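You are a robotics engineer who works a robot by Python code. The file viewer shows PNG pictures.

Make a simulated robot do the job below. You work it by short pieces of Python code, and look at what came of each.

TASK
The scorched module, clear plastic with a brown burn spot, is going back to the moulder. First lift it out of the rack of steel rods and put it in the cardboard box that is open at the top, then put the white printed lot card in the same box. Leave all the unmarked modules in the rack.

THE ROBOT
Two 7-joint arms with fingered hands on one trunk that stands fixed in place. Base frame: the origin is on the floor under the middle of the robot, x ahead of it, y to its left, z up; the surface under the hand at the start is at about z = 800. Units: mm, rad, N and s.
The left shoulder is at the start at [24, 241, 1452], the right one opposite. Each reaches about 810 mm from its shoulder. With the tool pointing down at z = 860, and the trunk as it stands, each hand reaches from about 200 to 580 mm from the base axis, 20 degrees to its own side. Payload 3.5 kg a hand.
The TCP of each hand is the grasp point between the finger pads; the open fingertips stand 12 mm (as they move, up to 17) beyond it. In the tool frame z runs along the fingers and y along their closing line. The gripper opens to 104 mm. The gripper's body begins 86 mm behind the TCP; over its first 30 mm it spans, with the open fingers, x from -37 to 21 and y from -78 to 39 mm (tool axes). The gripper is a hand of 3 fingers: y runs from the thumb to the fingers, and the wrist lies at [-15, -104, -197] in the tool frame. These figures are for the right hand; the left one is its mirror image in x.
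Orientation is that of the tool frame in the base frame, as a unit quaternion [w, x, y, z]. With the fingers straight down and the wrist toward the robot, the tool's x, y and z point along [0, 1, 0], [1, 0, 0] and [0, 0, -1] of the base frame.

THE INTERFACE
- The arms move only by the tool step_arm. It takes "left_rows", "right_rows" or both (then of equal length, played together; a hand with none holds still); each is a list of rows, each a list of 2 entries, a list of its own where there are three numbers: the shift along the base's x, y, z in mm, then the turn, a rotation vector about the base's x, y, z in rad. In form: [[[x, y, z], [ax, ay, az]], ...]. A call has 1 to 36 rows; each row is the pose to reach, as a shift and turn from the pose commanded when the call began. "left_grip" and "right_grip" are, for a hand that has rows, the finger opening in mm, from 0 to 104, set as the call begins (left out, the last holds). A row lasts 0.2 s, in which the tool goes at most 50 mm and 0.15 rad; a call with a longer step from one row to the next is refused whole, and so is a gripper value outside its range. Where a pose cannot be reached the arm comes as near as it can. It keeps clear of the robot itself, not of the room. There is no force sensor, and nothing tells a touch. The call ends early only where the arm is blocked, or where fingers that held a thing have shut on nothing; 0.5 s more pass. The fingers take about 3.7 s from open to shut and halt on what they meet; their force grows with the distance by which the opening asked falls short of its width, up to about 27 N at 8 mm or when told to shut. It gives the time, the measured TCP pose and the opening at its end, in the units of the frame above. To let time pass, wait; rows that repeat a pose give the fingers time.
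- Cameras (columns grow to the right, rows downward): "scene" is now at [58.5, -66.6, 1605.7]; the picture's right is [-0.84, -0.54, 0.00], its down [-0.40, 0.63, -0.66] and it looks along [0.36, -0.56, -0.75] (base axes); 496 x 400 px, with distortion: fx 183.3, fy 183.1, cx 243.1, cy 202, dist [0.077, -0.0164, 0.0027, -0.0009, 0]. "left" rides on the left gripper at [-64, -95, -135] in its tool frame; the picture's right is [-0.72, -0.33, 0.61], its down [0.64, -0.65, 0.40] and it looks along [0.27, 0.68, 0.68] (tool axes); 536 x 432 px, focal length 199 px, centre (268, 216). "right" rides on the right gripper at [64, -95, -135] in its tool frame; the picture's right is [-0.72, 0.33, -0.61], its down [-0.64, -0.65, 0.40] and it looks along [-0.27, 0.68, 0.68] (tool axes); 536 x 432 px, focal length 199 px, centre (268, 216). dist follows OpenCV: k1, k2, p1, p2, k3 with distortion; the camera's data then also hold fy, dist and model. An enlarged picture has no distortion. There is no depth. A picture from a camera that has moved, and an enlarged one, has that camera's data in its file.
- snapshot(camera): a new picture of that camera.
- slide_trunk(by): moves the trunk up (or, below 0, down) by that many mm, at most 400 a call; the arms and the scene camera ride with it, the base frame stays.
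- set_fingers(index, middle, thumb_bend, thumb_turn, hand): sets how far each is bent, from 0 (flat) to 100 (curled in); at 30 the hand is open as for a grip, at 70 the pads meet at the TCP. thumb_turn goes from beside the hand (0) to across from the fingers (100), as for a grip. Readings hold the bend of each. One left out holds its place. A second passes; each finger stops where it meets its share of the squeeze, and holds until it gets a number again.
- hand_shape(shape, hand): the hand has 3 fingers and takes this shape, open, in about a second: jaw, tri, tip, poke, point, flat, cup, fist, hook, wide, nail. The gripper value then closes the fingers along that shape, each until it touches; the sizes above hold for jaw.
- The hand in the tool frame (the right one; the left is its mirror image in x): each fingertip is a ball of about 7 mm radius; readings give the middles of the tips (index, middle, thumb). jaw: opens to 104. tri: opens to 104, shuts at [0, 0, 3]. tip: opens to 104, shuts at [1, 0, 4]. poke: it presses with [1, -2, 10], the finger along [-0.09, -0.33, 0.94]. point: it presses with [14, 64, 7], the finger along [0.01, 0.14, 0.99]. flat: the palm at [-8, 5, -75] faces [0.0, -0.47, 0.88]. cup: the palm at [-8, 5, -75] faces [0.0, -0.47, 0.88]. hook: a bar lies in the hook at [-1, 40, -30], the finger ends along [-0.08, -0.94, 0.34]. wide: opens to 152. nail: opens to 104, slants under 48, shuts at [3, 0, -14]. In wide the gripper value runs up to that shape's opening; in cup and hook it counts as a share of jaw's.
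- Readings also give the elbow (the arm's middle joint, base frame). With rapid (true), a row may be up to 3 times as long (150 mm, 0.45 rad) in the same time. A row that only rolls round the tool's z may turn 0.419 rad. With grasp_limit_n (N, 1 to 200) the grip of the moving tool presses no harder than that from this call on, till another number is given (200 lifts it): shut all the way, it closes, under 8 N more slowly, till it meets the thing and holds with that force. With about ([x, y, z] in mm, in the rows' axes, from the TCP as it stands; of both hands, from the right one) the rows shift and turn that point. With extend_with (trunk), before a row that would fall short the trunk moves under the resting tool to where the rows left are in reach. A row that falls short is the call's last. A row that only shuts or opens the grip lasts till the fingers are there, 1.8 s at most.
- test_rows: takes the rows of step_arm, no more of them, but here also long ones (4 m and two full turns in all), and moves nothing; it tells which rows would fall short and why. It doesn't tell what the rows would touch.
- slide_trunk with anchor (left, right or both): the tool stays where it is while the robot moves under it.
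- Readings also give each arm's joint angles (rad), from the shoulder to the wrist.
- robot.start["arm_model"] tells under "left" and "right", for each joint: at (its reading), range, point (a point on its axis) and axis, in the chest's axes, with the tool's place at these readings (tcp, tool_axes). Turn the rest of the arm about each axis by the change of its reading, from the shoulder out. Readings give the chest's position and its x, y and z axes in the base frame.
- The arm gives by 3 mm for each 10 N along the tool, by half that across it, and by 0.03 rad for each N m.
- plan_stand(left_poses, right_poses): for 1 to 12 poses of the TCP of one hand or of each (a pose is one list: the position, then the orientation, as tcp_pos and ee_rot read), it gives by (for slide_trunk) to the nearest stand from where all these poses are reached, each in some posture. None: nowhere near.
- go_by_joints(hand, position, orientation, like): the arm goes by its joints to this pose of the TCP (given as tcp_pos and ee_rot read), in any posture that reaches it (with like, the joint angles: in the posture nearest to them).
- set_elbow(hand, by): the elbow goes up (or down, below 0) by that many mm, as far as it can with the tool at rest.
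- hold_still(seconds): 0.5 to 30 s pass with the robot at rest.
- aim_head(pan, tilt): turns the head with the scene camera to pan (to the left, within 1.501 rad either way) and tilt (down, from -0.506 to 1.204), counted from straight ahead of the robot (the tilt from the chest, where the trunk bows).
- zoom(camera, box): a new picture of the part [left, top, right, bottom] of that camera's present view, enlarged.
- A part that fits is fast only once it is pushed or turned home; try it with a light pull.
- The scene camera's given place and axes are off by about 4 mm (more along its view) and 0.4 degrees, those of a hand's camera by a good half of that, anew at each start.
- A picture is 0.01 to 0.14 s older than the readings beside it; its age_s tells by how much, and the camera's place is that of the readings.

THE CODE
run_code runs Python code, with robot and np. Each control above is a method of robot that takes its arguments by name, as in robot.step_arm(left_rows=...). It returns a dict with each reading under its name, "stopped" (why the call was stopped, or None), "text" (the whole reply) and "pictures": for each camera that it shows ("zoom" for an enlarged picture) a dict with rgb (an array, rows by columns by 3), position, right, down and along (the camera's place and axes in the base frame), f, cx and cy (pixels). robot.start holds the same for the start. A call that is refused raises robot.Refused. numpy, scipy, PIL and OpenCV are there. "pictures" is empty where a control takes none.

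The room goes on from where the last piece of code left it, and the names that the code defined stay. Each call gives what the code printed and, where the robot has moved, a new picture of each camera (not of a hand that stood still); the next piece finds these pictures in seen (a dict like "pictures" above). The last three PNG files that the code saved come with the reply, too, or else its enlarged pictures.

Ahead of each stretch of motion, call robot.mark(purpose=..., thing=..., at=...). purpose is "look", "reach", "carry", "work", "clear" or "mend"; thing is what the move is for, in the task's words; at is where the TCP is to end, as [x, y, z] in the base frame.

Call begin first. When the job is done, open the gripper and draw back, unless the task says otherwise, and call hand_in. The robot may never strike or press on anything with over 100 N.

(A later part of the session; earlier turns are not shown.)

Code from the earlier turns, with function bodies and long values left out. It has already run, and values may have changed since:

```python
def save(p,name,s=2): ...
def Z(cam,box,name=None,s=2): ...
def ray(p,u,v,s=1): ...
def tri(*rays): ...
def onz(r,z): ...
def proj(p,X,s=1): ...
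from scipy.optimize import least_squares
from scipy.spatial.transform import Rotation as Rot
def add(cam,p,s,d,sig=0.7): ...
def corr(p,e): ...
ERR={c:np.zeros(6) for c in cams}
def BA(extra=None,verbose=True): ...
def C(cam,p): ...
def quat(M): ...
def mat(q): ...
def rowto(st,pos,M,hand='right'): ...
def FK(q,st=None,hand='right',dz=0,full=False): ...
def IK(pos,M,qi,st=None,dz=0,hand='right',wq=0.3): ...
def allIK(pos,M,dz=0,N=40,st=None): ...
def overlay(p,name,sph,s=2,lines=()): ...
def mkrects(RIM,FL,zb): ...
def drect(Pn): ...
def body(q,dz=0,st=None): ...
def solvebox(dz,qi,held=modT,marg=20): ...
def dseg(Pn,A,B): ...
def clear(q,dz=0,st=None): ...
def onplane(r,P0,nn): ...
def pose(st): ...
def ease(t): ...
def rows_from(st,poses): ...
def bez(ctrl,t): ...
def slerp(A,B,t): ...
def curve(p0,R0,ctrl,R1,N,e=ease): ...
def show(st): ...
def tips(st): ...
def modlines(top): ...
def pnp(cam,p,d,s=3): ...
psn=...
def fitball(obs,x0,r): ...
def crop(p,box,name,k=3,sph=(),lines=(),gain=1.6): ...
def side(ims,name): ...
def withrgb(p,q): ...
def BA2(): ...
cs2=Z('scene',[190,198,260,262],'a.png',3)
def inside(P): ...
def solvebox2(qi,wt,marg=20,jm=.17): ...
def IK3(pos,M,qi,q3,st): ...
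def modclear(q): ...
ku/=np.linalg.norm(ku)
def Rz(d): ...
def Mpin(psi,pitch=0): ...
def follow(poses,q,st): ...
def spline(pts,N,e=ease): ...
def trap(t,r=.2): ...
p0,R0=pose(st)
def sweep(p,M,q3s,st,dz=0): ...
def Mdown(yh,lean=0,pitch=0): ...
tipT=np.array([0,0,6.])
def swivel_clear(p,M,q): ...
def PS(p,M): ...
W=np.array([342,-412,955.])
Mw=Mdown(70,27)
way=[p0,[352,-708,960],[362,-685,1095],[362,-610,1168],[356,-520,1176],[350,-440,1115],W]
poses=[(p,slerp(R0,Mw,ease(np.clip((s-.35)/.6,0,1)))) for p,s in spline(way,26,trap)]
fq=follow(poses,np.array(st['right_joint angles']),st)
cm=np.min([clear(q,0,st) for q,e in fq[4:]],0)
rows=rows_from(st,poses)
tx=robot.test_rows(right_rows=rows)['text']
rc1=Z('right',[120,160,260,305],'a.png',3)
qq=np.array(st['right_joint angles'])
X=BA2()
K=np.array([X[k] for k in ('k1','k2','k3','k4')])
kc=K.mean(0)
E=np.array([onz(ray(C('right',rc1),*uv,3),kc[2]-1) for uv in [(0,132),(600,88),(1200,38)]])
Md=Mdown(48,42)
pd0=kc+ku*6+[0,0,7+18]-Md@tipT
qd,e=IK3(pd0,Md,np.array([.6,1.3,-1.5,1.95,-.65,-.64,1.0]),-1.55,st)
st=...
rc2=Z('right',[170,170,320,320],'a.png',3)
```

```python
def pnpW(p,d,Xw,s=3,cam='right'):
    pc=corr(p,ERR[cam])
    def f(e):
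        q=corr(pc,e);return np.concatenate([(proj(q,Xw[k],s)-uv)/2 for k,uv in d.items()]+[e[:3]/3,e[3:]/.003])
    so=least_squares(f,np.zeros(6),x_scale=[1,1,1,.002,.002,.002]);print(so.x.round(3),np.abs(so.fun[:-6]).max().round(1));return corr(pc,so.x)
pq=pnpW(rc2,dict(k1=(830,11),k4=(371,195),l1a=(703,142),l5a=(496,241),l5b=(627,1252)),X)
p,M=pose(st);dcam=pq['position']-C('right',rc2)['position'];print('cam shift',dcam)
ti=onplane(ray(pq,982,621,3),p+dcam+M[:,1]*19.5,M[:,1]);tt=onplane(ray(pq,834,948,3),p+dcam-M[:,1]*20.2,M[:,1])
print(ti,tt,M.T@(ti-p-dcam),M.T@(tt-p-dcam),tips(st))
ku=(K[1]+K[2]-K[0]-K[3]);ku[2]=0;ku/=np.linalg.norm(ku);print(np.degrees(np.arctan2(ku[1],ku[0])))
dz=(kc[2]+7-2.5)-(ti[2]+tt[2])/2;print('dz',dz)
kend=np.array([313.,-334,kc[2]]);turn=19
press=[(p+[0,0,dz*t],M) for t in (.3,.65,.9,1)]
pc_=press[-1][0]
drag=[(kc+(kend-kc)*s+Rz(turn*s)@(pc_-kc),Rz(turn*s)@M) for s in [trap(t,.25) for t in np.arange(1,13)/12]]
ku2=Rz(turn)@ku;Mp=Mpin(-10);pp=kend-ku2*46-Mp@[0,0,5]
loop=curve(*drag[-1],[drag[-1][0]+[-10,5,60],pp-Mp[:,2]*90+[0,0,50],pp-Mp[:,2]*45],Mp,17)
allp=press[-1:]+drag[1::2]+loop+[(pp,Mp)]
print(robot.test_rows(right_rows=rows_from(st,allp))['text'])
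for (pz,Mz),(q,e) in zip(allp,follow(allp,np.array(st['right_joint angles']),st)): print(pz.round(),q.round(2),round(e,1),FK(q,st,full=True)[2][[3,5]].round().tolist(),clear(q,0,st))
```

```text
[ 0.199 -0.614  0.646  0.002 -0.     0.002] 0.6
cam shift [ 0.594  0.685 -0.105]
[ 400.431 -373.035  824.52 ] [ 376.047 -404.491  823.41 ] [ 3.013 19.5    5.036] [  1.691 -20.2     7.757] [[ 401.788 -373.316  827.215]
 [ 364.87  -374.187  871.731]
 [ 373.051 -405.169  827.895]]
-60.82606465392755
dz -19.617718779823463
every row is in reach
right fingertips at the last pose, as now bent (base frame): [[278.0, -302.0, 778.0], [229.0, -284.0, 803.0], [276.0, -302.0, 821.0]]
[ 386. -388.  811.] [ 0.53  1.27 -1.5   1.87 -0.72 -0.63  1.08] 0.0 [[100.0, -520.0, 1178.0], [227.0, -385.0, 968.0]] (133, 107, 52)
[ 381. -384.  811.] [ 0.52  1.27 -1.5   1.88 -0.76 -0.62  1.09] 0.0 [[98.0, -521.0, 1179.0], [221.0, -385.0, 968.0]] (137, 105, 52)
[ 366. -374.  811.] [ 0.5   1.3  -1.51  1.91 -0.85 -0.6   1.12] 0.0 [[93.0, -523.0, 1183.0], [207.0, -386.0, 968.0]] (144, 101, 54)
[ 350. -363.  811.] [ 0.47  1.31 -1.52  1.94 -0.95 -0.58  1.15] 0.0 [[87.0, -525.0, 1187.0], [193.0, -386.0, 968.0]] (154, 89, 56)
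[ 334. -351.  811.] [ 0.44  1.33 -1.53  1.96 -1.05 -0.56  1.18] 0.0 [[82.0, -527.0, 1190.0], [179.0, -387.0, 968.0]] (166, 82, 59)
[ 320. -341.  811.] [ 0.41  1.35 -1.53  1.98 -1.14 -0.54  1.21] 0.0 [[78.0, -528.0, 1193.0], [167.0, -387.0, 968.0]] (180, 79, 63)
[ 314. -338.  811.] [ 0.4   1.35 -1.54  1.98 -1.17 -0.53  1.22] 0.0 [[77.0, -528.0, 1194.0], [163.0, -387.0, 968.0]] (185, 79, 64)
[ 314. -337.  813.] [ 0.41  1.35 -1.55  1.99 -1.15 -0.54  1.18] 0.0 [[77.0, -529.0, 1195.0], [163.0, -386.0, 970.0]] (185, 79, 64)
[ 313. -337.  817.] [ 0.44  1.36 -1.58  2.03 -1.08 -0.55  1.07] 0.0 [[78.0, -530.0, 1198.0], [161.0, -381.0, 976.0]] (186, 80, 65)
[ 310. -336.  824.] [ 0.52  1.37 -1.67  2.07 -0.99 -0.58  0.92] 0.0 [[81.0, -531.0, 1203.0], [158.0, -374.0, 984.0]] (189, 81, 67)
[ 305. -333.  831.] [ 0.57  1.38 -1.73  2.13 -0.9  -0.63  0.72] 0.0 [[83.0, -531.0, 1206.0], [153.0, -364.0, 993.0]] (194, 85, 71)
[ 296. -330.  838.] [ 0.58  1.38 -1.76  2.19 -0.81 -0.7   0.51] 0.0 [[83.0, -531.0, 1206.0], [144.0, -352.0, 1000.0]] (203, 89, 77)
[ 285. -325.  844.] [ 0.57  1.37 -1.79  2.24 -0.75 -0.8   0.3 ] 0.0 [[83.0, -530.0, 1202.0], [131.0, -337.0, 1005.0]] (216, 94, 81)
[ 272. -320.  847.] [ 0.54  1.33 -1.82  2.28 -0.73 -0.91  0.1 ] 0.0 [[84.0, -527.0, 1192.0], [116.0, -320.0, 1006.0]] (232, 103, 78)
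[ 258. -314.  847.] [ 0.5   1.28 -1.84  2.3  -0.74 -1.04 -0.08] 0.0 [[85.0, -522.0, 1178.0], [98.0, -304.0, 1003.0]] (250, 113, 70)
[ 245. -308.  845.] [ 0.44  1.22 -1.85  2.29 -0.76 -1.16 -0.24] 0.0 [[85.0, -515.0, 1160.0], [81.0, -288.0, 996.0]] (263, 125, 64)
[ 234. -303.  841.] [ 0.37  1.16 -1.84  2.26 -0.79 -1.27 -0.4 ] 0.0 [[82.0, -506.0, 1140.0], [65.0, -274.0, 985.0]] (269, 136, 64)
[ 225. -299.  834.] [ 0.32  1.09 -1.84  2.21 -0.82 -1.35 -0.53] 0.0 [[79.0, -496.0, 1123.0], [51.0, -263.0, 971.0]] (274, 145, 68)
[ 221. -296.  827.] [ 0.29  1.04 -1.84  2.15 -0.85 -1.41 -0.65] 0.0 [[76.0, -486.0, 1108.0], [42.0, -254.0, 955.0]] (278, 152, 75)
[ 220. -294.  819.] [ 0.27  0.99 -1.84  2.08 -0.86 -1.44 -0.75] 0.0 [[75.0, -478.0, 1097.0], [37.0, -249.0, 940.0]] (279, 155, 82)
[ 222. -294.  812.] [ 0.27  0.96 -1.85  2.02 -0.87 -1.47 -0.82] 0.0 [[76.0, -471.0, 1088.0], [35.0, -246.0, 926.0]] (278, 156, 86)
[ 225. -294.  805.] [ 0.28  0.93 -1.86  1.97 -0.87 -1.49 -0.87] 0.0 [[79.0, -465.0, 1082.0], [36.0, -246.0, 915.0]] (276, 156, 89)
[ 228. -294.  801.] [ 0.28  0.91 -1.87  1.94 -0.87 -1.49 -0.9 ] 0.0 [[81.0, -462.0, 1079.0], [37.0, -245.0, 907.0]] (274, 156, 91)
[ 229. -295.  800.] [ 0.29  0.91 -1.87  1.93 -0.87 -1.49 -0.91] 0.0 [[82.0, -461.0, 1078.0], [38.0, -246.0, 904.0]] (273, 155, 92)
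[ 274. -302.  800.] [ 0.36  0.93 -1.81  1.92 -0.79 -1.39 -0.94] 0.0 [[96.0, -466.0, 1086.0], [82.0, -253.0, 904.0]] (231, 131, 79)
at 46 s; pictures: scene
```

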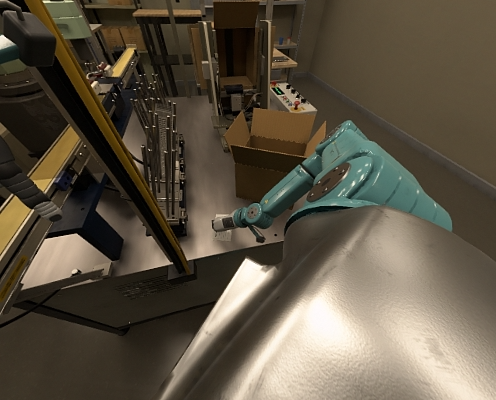

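```python
dz=-20
press=[(p+[0,0,dz*t],M) for t in (.3,.65,.9,1)];pc_=press[-1][0]
drag=[(kc+(kend-kc)*s+Rz(turn*s)@(pc_-kc),Rz(turn*s)@M) for s in [trap(t,.25) for t in np.arange(1,13)/12]]
robot.mark(purpose='work',thing='white printed lot card',at=list(map(float,drag[-1][0])))
st=robot.step_arm(right_rows=rows_from(st,press+drag));show(st)
rc3=Z('right',[170,150,320,350],'a.png',3)
sc3=Z('scene',[205,215,275,280],'b.png',3)
```

```text
{'t': 49.4, 'stopped': None, 'right_tcp_pos': [315.5, -338.2, 812.0], 'right_ee_rot': [0.357, 0.188, 0.912, -0.072], 'right_opening': 31.8, 'right_bend': [59.0, 95.0, 58.0, 100.0], 'right_fingertips': [[-0.9, 21.5, 2.7], [-9.1, -3.3, -50.4], [-2.1, -20.7, 1.6]], 'right_joint angles': [0.372, 1.347, -1.51, 1.984, -1.178, -0.545, 1.218], 'right_elbow': [76.3, -527.4, 1191.9]}
at 49 s; pictures: scene, right, a.png, b.png
```

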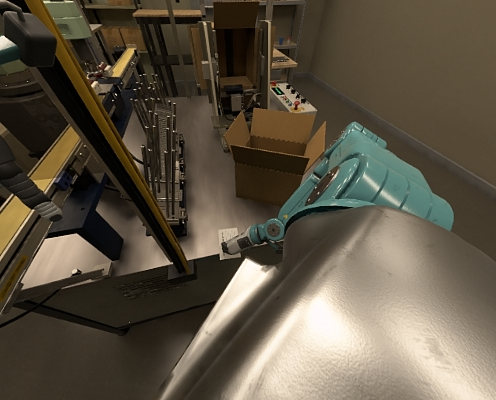

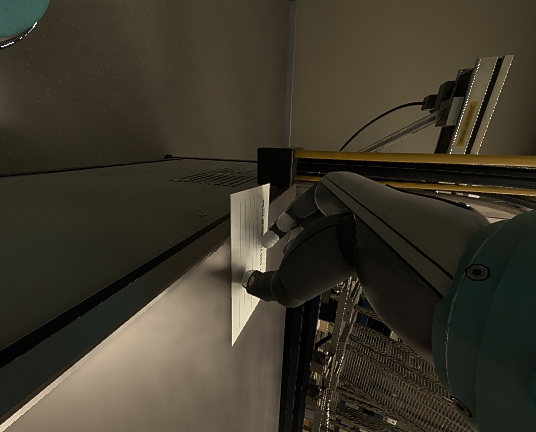

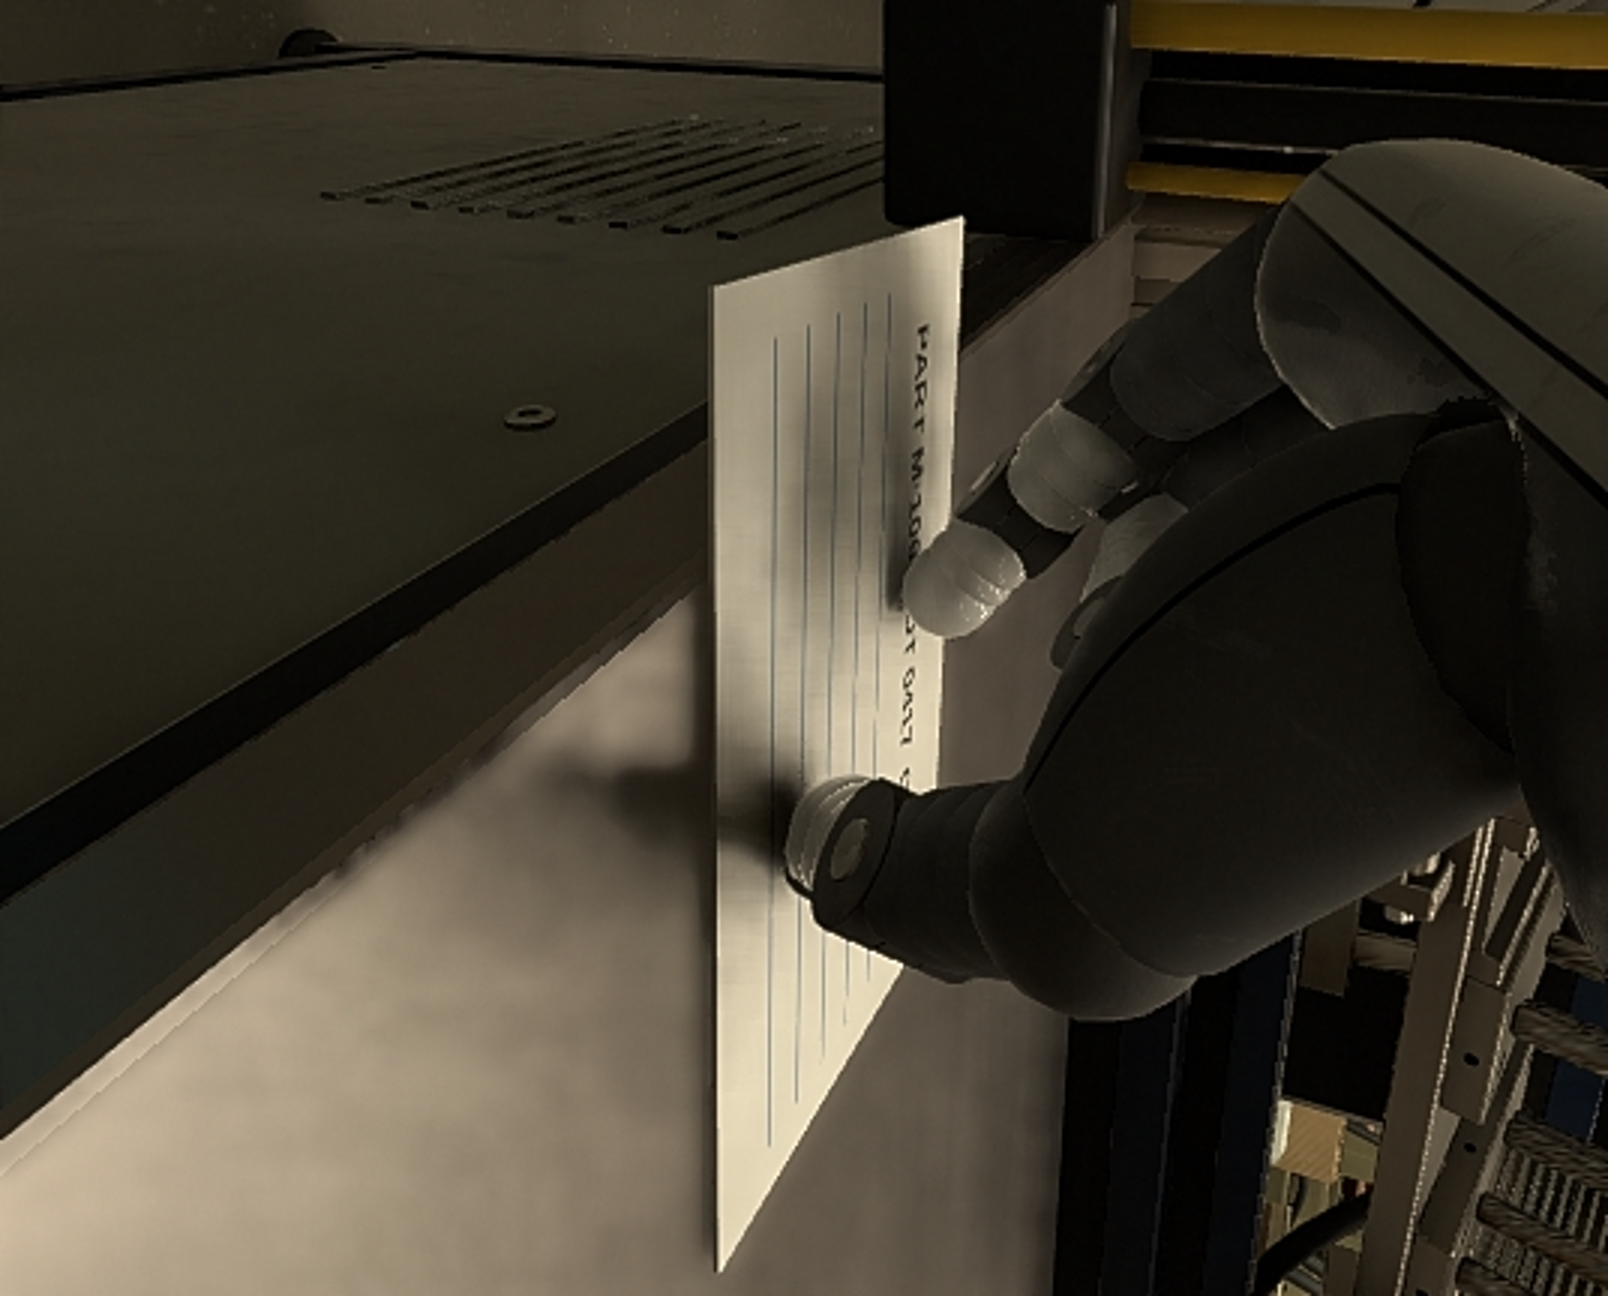

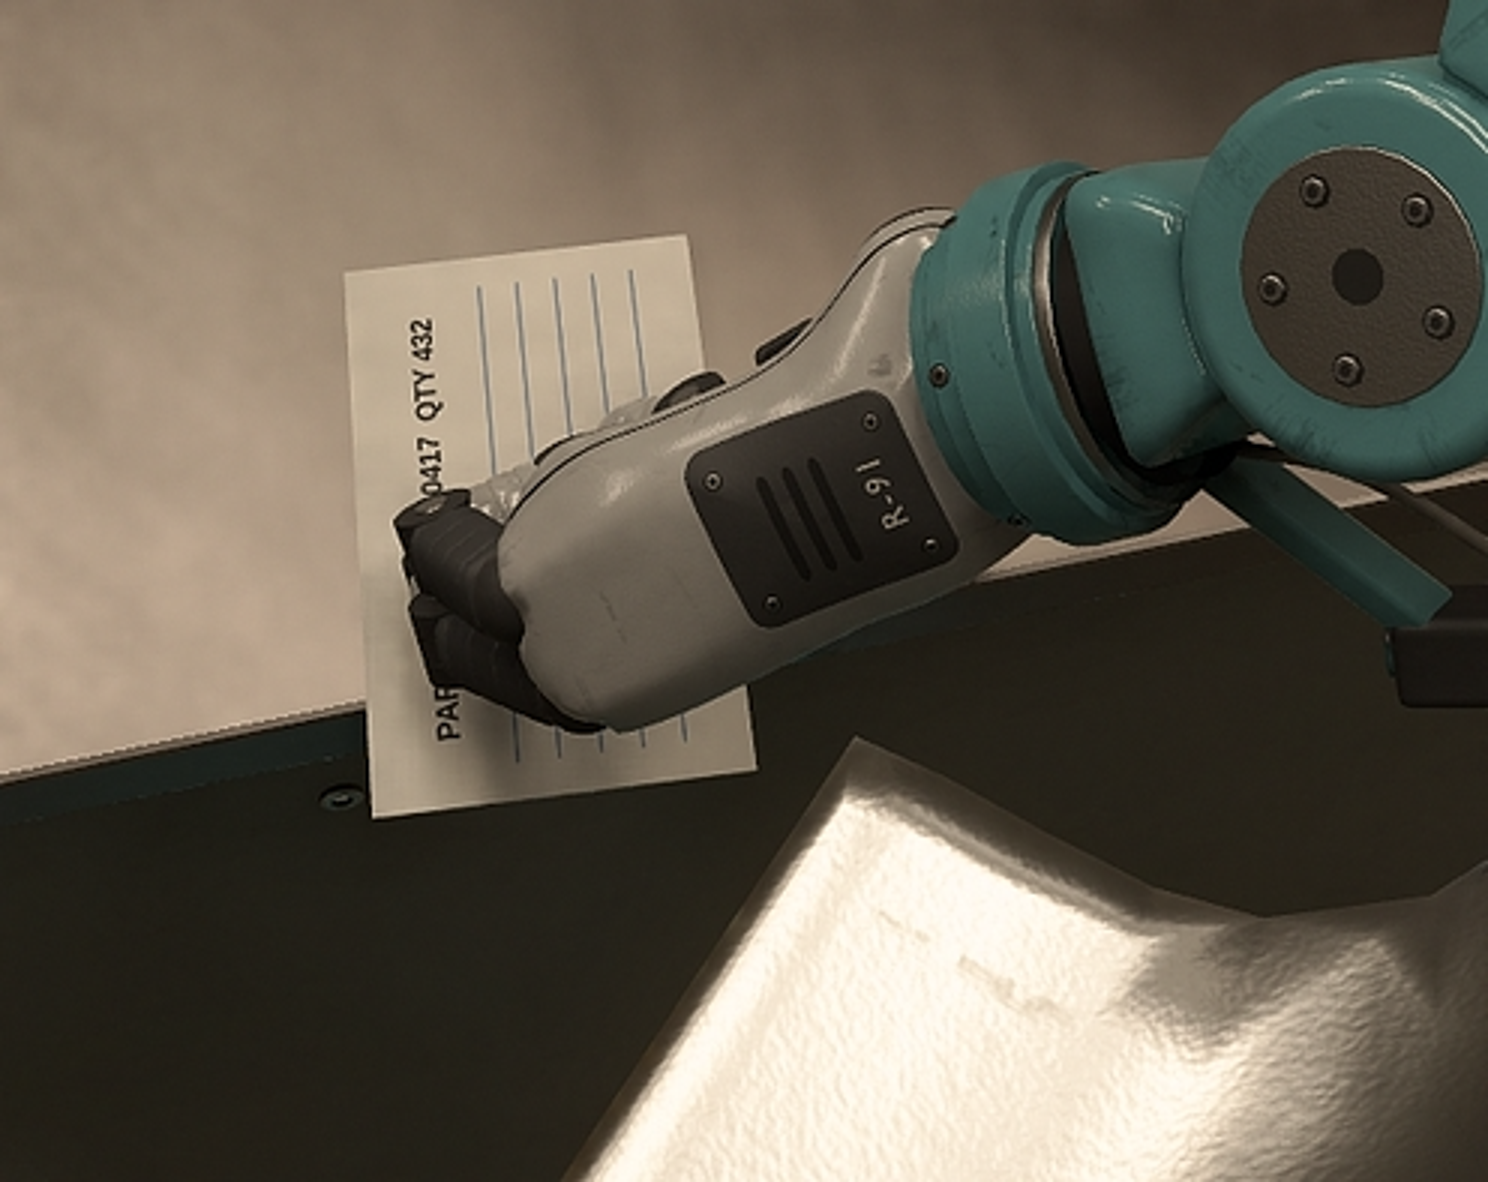

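```python
s3c=C('scene',sc3);r3c=C('right',rc3)
K2=np.array([onz(ray(s3c,*uv,3),800) for uv in [(373,818),(343,273),(686,235),(758,768)]]);print(K2,((K2[:,0]-K2[:,1]-611)/2**.5).round(1))
print(tri(ray(s3c,373,818,3),ray(r3c,963,216,3)),tri(ray(s3c,758,768,3),ray(r3c,715,286,3)),tri(ray(s3c,686,235,3),ray(r3c,720,1273,3)))
E=np.array([onz(ray(s3c,*uv,3),799) for uv in [(0,786),(364,710),(1200,537)]]);print(E[:,0]-E[:,1])
kc2=K2.mean(0);ku2=K2[1]+K2[2]-K2[0]-K2[3];ku2/=np.linalg.norm(ku2);print(kc2,(kc2[0]-kc2[1]-611)/2**.5,np.degrees(np.arctan2(ku2[1],ku2[0])))
```

```text
[[ 310.9 -264.4  800. ]
 [ 392.6 -361.4  800. ]
 [ 334.2 -410.2  800. ]
 [ 252.7 -313.6  800. ]] [-25.2 101.1  94.3 -31.6]
(array([ 311. , -264.5,  800. ]), [0.1, 0.1]) (array([ 252.6, -313.4,  800.4]), [0.0, 0.0]) (array([ 334.2, -410.9,  800.2]), [0.7, 0.7])
[608.  608.4 608.7]
[ 322.6 -337.4  800. ] 34.648232278140824 -49.86994171628109
at 49 s; pictures: none, as the robot has not moved
```

```python
p3=np.array([648.2,-472.3,1185.6]);M3=mat([0.25,0.397,0.882,0.044])
for nm,uv,xo in (('mDIP',(719,403),-1),('mPIP',(453,348),-1),('iDIP',(352,539),10),('iPIP',(317,390),13),('tIP',(1162,641),9)):
    print(nm,(M3.T@(onplane(ray(psn,*uv,3),p3+M3[:,0]*xo,M3[:,0])-p3)).round(1))
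FING=[([0,21,5],7.5),([0,-21,5],8),([2,30,-4],10),([4,35,-20],11),([0,-31,-5],11),([-9,2,-30],10),([-9,16,-32],10),([-9,28,-32],11),([0,35,-55],22),([0,-30,-35],14)]
eo=np.array([-1,1,0])/2**.5
kc3=kc2+eo*12;kv2=np.cross([0,0,1],ku2)
def dcard(Pn):
    D=Pn-kc3;return np.linalg.norm(D-np.outer(np.clip(D@ku2,-63.5,63.5),ku2)-np.outer(np.clip(D@kv2,-38,38),kv2),axis=1)
def dtable(Pn): return np.hypot(np.maximum(0,(608-Pn[:,0]+Pn[:,1])/2**.5),np.maximum(0,Pn[:,2]-799))
def fclear(p,M):
    Pn=np.array([p+M@c for c,r in FING]);r=np.array([r for c,r in FING]);return (dcard(Pn)-r).min().round(1),(dtable(Pn)-r).min().round(1)
pcm,Mcm=drag[-1]   # commanded pose
slide=[(pcm+eo*12*t,Mcm) for t in (.25,.7,1)]
Mp=Mpin(-18);pp=kc3-ku2*48-kv2*3-Mp@[0,0,5]
pre=pp-Mp[:,2]*42
ps_=slide[-1][0]
loop=[(bez([ps_,ps_+[0,0,70],pp-Mp[:,2]*70+[0,0,65],pre],s),slerp(Mcm,Mp,ease(np.clip((s-.03)/.97,0,1))*.5+.5*np.clip((s-.03)/.97,0,1))) for s in [trap(t,.2) for t in np.arange(1,25)/24]]
for pz,Mz in loop+[(pp,Mp)]: print(pz.round(),fclear(pz,Mz))
def rows_cmd(p0,R0,poses): return [[list(map(float,p-p0)),list(map(float,Rot.from_matrix(M@R0.T).as_rotvec()))] for p,M in poses]
rows=rows_cmd(pcm,Mcm,slide+loop)
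print(max(np.linalg.norm(Rot.from_matrix(loop[i+1][1]@loop[i][1].T).as_rotvec()) for i in range(len(loop)-1)))
print(robot.test_rows(right_rows=rows_cmd(pcm,Mcm,slide+loop+[(pp,Mp),(pp+[-10,0,100],Mp)]))['text'])
```

```text
mDIP [ -1.    5.  -27.2]
mPIP [ -1.   33.3 -27.6]
iDIP [10.  45.3 -7.2]
iPIP [ 13.   46.2 -31.7]
tIP [  9.  -45.  -13.9]
[ 306. -329.  812.] (np.float64(-0.2), np.float64(0.8))
[ 306. -329.  815.] (np.float64(3.1), np.float64(4.1))
[ 305. -329.  820.] (np.float64(8.5), np.float64(9.5))
[ 304. -328.  827.] (np.float64(14.5), np.float64(15.5))
[ 301. -326.  834.] (np.float64(21.0), np.float64(22.0))
[ 297. -324.  841.] (np.float64(26.5), np.float64(27.5))
[ 292. -321.  846.] (np.float64(30.2), np.float64(31.6))
[ 287. -317.  851.] (np.float64(31.8), np.float64(35.2))
[ 281. -314.  854.] (np.float64(32.1), np.float64(38.5))
[ 274. -310.  856.] (np.float64(31.1), np.float64(41.7))
[ 268. -305.  856.] (np.float64(29.3), np.float64(44.8))
[ 261. -301.  856.] (np.float64(27.5), np.float64(47.7))
[ 255. -297.  854.] (np.float64(26.1), np.float64(50.6))
[ 249. -293.  852.] (np.float64(25.0), np.float64(53.2))
[ 243. -289.  848.] (np.float64(24.3), np.float64(55.4))
[ 239. -286.  843.] (np.float64(22.9), np.float64(57.2))
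[ 235. -283.  838.] (np.float64(21.0), np.float64(58.4))
[ 233. -281.  831.] (np.float64(19.4), np.float64(59.0))
[ 232. -279.  824.] (np.float64(18.3), np.float64(58.9))
[ 232. -279.  816.] (np.float64(18.0), np.float64(58.2))
[ 233. -279.  809.] (np.float64(18.8), np.float64(56.6))
[ 235. -279.  804.] (np.float64(20.1), np.float64(55.0))
[ 236. -279.  801.] (np.float64(21.2), np.float64(53.7))
[ 236. -280.  800.] (np.float64(21.1), np.float64(53.2))
[ 276. -293.  800.] (np.float64(9.1), np.float64(15.8))
0.11867737823711863
every row is in reach
right fingertips at the last pose, as now bent (base frame): [[269.0, -292.0, 878.0], [221.0, -267.0, 903.0], [268.0, -290.0, 920.0]]
at 49 s; pictures: scene
```

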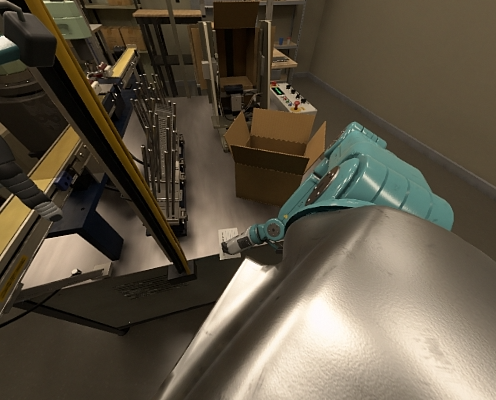

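```python
robot.mark(purpose='reach',thing='white printed lot card',at=list(map(float,pp)))
st=robot.step_arm(right_rows=rows);show(st)
rc4=Z('right',[150,150,330,340],'a.png',3)
sc4=Z('scene',[205,215,275,280],'b.png',3)
```

```text
{'t': 51.8, 'stopped': 'stopped in row 11 (right hand): the held thing left the tool; the commanded pose is now the measured one', 'right_tcp_pos': [288.5, -318.5, 848.2], 'right_ee_rot': [0.387, 0.059, 0.9, -0.191], 'right_opening': 29.4, 'right_bend': [59.0, 93.0, 60.0, 100.0], 'right_fingertips': [[1.3, 21.0, 4.4], [-9.2, -4.4, -47.8], [0.0, -21.8, 3.0]], 'right_joint angles': [0.419, 1.389, -1.585, 2.26, -0.707, -0.731, 0.407], 'right_elbow': [75.0, -533.4, 1205.2]}
at 52 s; pictures: scene, right, a.png, b.png
```

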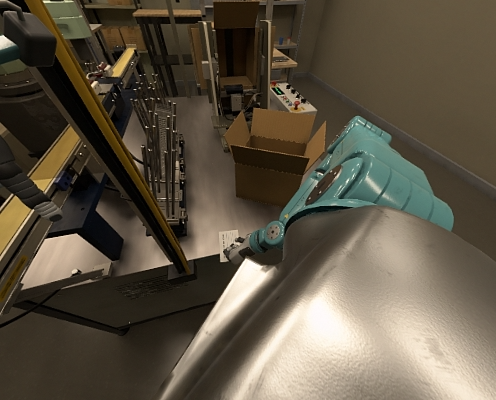

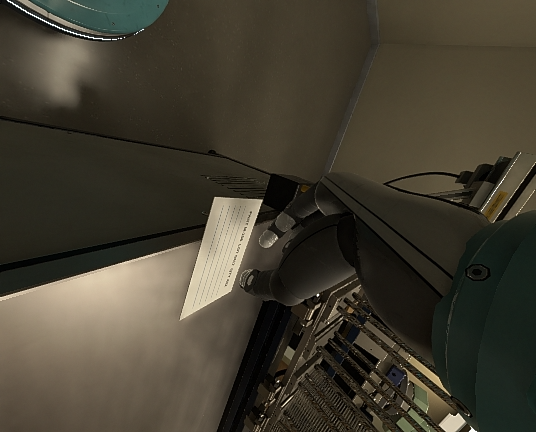

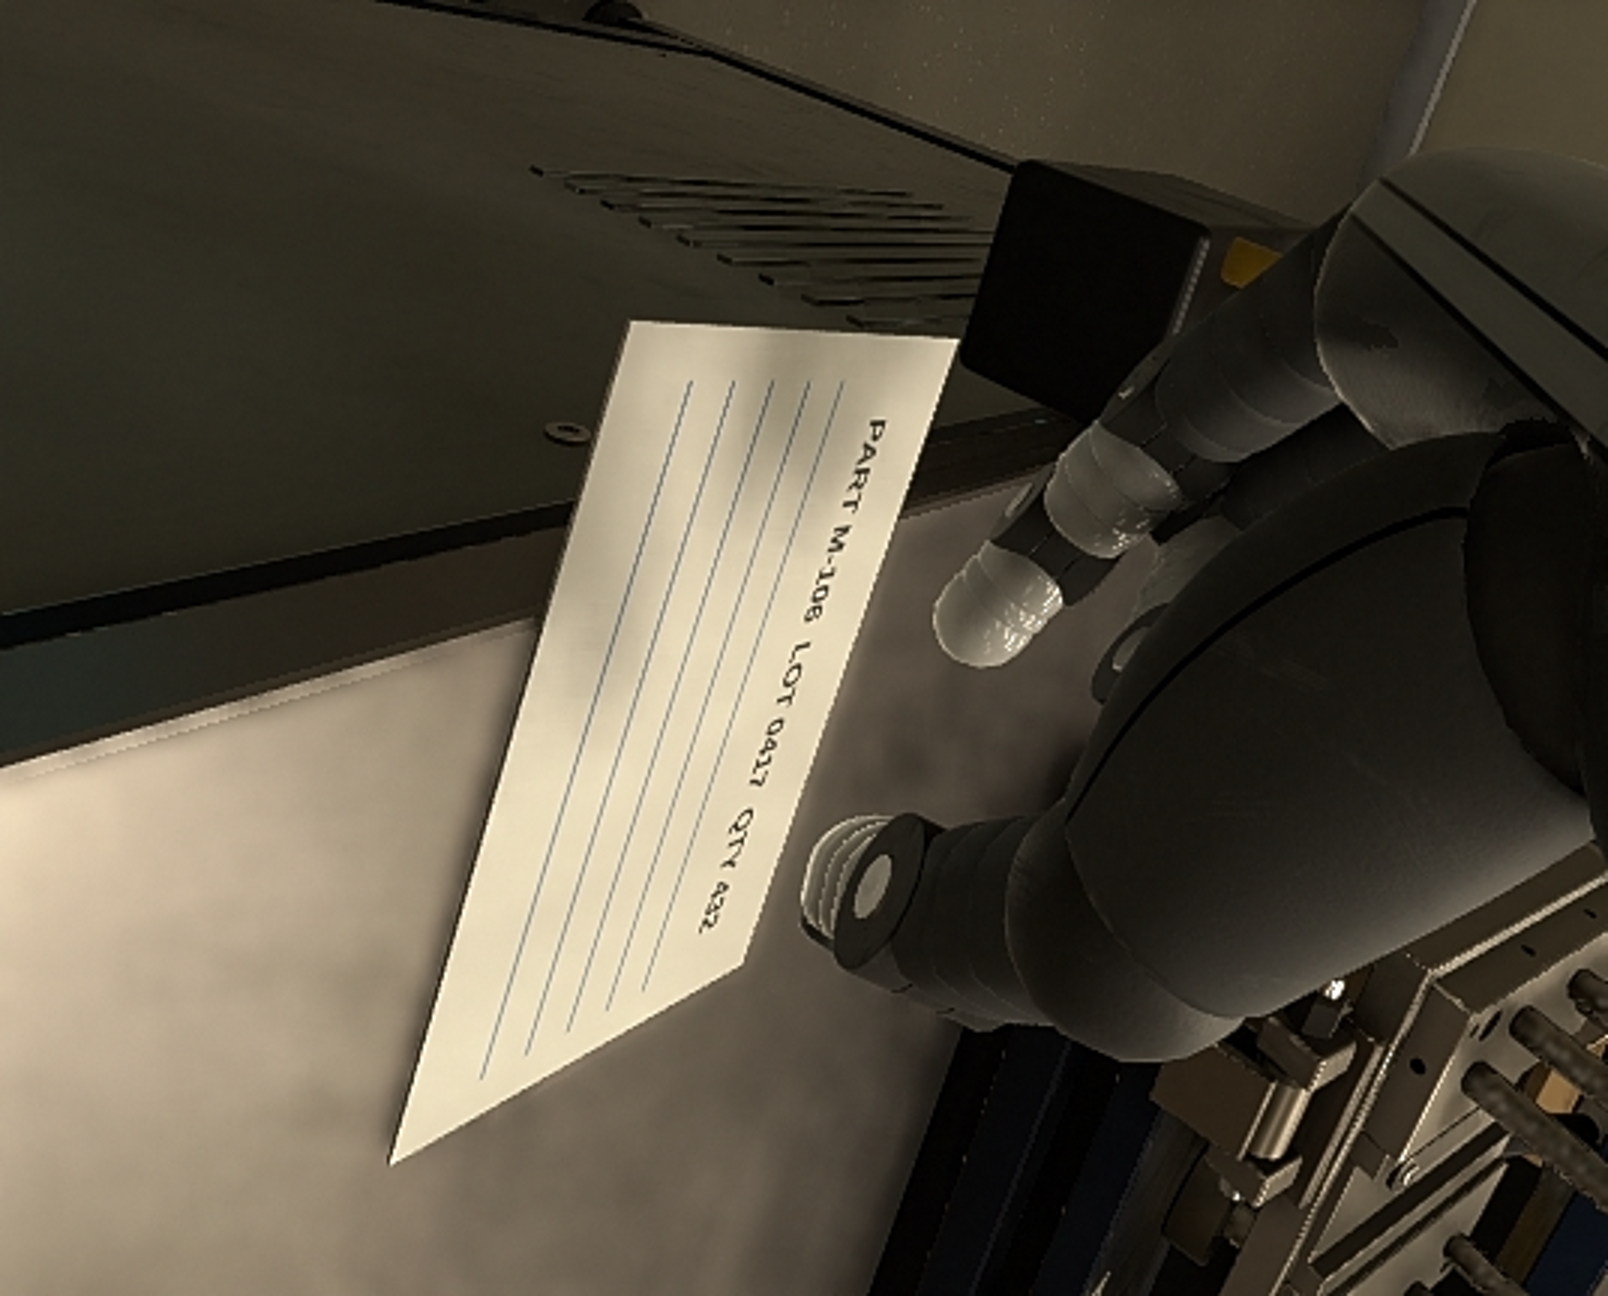

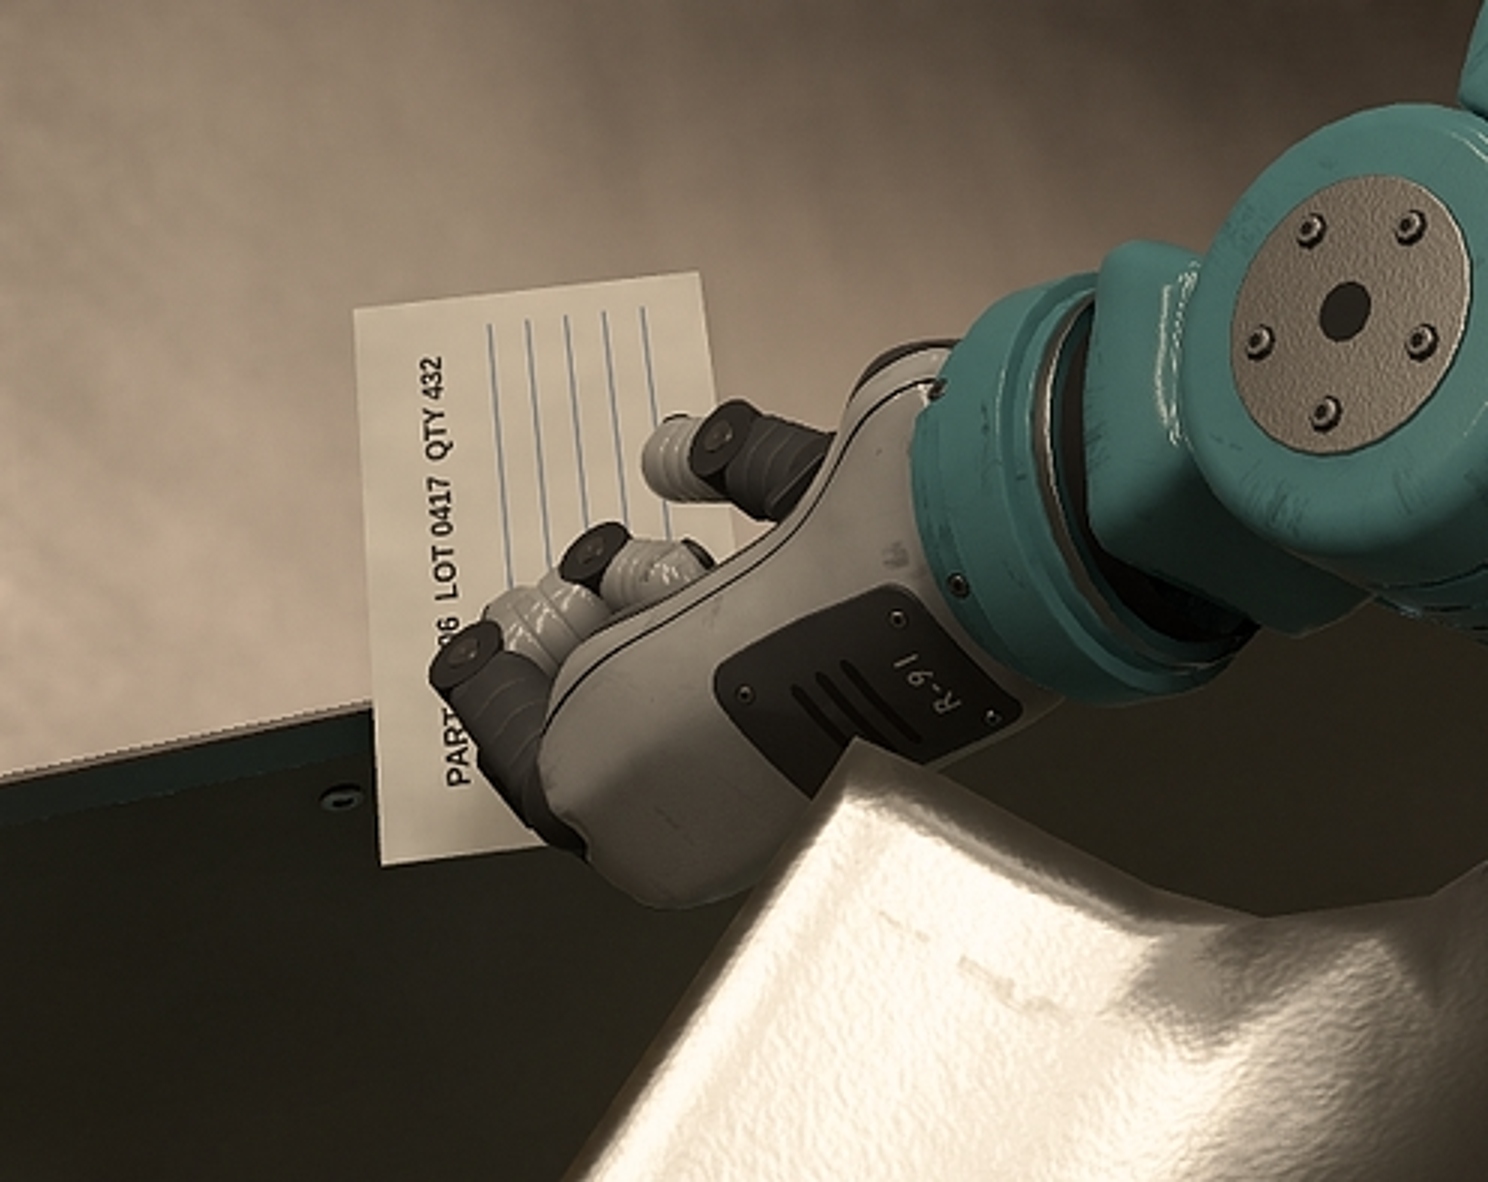

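```python
s4c=C('scene',sc4);r4c=C('right',rc4)
K3=np.array([tri(ray(s4c,382,865,3),ray(r4c,958,339,3))[0],tri(ray(s4c,353,310,3),ray(r4c,743,964,3))[0],tri(ray(s4c,698,272,3),ray(r4c,391,1165,3))[0],onz(ray(r4c,631,321,3),800)])
print(K3,((K3[:,0]-K3[:,1]-611)/2**.5).round(1));kc3=K3.mean(0)
pp=kc3-ku2*48-kv2*3-Mp@[0,0,5];pp[2]=799.8
rest=loop[7:-3];off=pp-(pre+Mp[:,2]*42)
pn,Mn=pose(st)
pts=[pn]+[x[0]+off*(i+1)/len(rest) for i,x in enumerate(rest)]+[pp-Mp[:,2]*38+[0,0,3],pp-Mp[:,2]*27,pp-Mp[:,2]*15,pp-Mp[:,2]*5,pp]
poses=[(pts[i+1],slerp(Mn,Mp,trap(min(1,(i+1)/15),.25))) for i in range(len(pts)-1)]
fc=np.array([fclear(*x) for x in poses]);print(fc.T)
rows=rows_from(st,poses);tx=robot.test_rows(right_rows=rows)['text'];print(tx)
if 'every row' in tx and fc.min()>7:
    robot.mark(purpose='reach',thing='white printed lot card',at=list(map(float,pp)))
    st=robot.step_arm(right_rows=rows);show(st)
    rc5=Z('right',[170,170,330,330],'a.png',3)
    sc5=Z('scene',[205,215,275,280],'b.png',3)
```

```text
[[ 303.7 -257.9  801.4]
 [ 384.4 -354.9  801.9]
 [ 326.  -403.2  802.2]
 [ 247.7 -305.8  800. ]] [-34.9  90.7  83.6 -40.7]
[[31.  32.7 32.4 30.6 28.9 27.5 26.4 25.  23.  21.1 19.4 18.2 18.1 19.1 18.3 12.8 11.4 11.4  9.3]
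 [35.5 39.5 42.9 45.8 48.4 51.  53.3 55.2 56.6 57.4 57.5 56.9 55.9 54.2 47.6 37.8 27.1 18.2 13.8]]
every row is in reach
right fingertips at the last pose, as now bent (base frame): [[281.0, -296.0, 778.0], [236.0, -271.0, 804.0], [280.0, -295.0, 821.0]]
{'t': 55.9, 'stopped': None, 'right_tcp_pos': [277.0, -294.8, 799.0], 'right_ee_rot': [0.415, -0.416, 0.573, -0.571], 'right_opening': 29.4, 'right_bend': [59.0, 93.0, 60.0, 100.0], 'right_fingertips': [[1.3, 21.0, 4.4], [-9.2, -4.4, -47.8], [0.0, -21.8, 3.0]], 'right_joint angles': [0.382, 0.836, -1.803, 1.909, -0.675, -1.532, -0.927], 'right_elbow': [108.6, -446.3, 1065.1]}
at 56 s; pictures: scene, right, a.png, b.png
```

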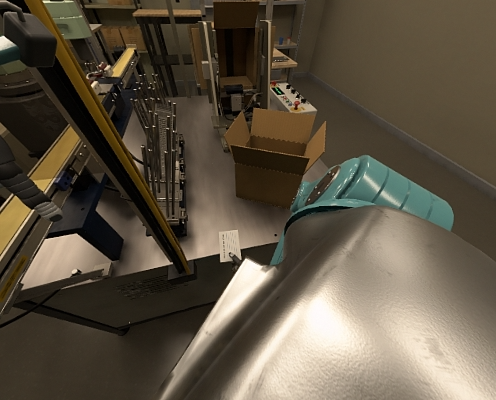

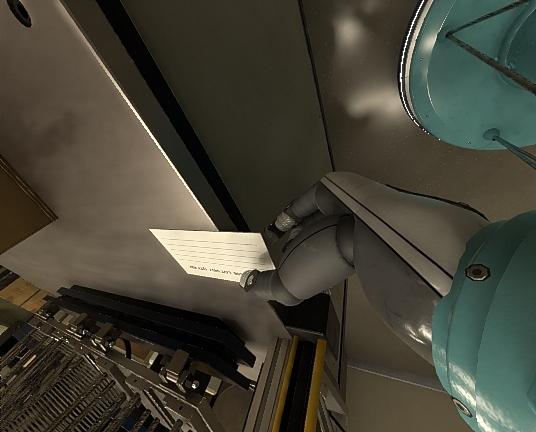

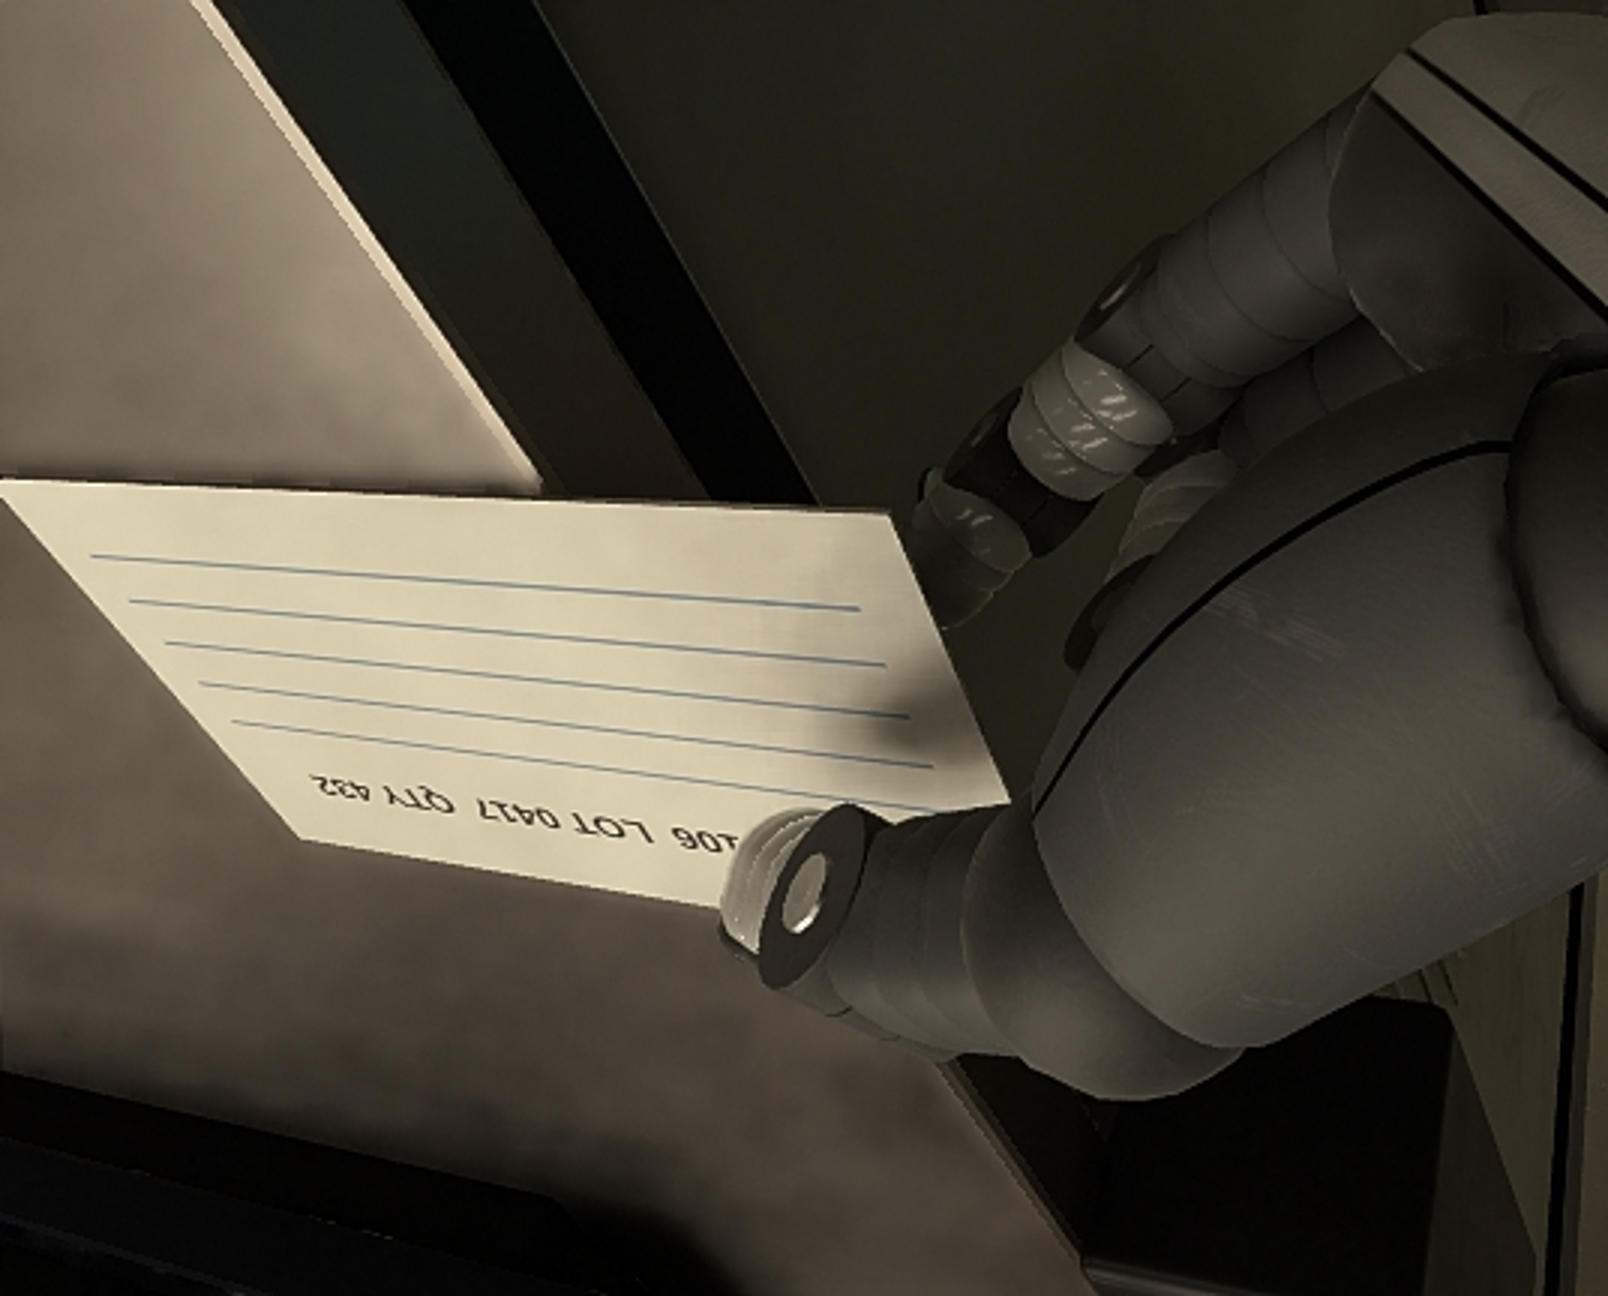

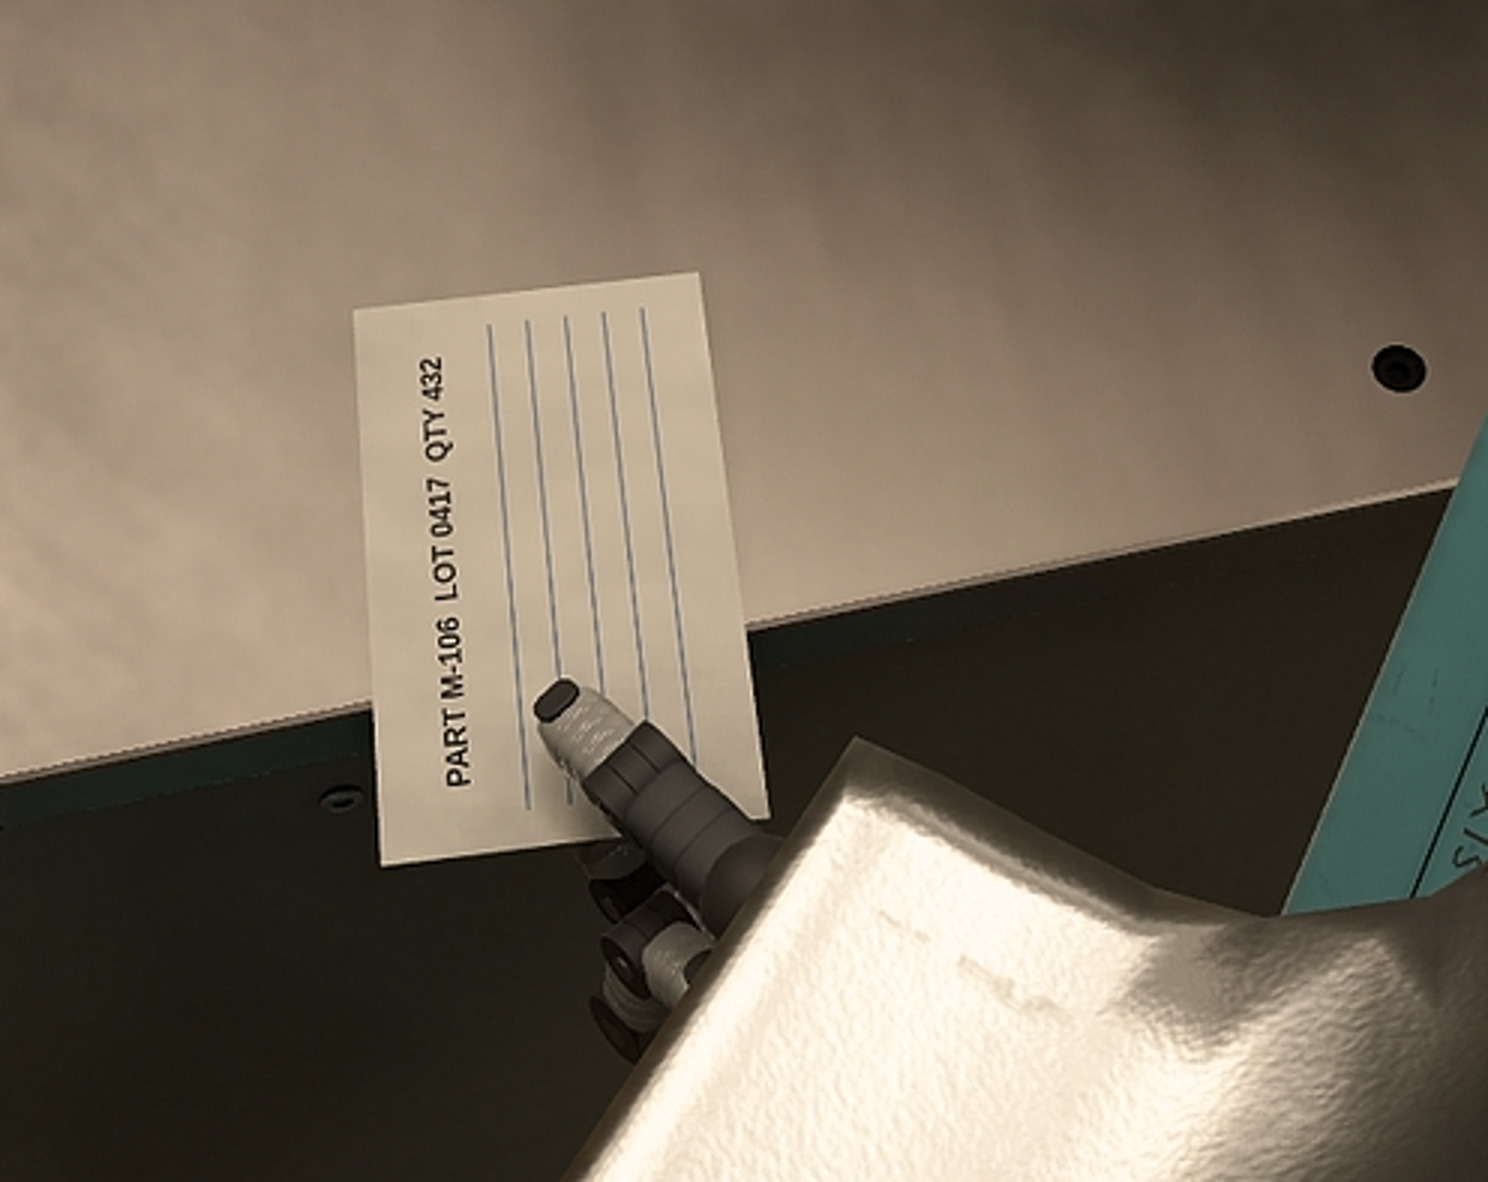

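```python
st=robot.step_arm(right_rows=[[[0,0,0],[0,0,0]]],right_grip=0,grasp_limit_n=5);show(st)
rc6=Z('right',[140,170,320,330],'a.png',3)
sc6=Z('scene',[205,215,275,280],'b.png',2)
```

```text
{'t': 57.6, 'stopped': None, 'right_tcp_pos': [276.5, -294.8, 799.1], 'right_ee_rot': [0.415, -0.416, 0.572, -0.572], 'right_opening': 0.1, 'right_bend': [68.0, 94.0, 70.0, 100.0], 'right_fingertips': [[1.3, 9.1, 3.5], [-8.7, -4.0, -49.5], [0.5, -5.5, 2.3]], 'right_joint angles': [0.38, 0.836, -1.803, 1.911, -0.675, -1.532, -0.927], 'right_elbow': [110.7, -444.2, 1069.0]}
at 58 s; pictures: scene, right, a.png, b.png
```

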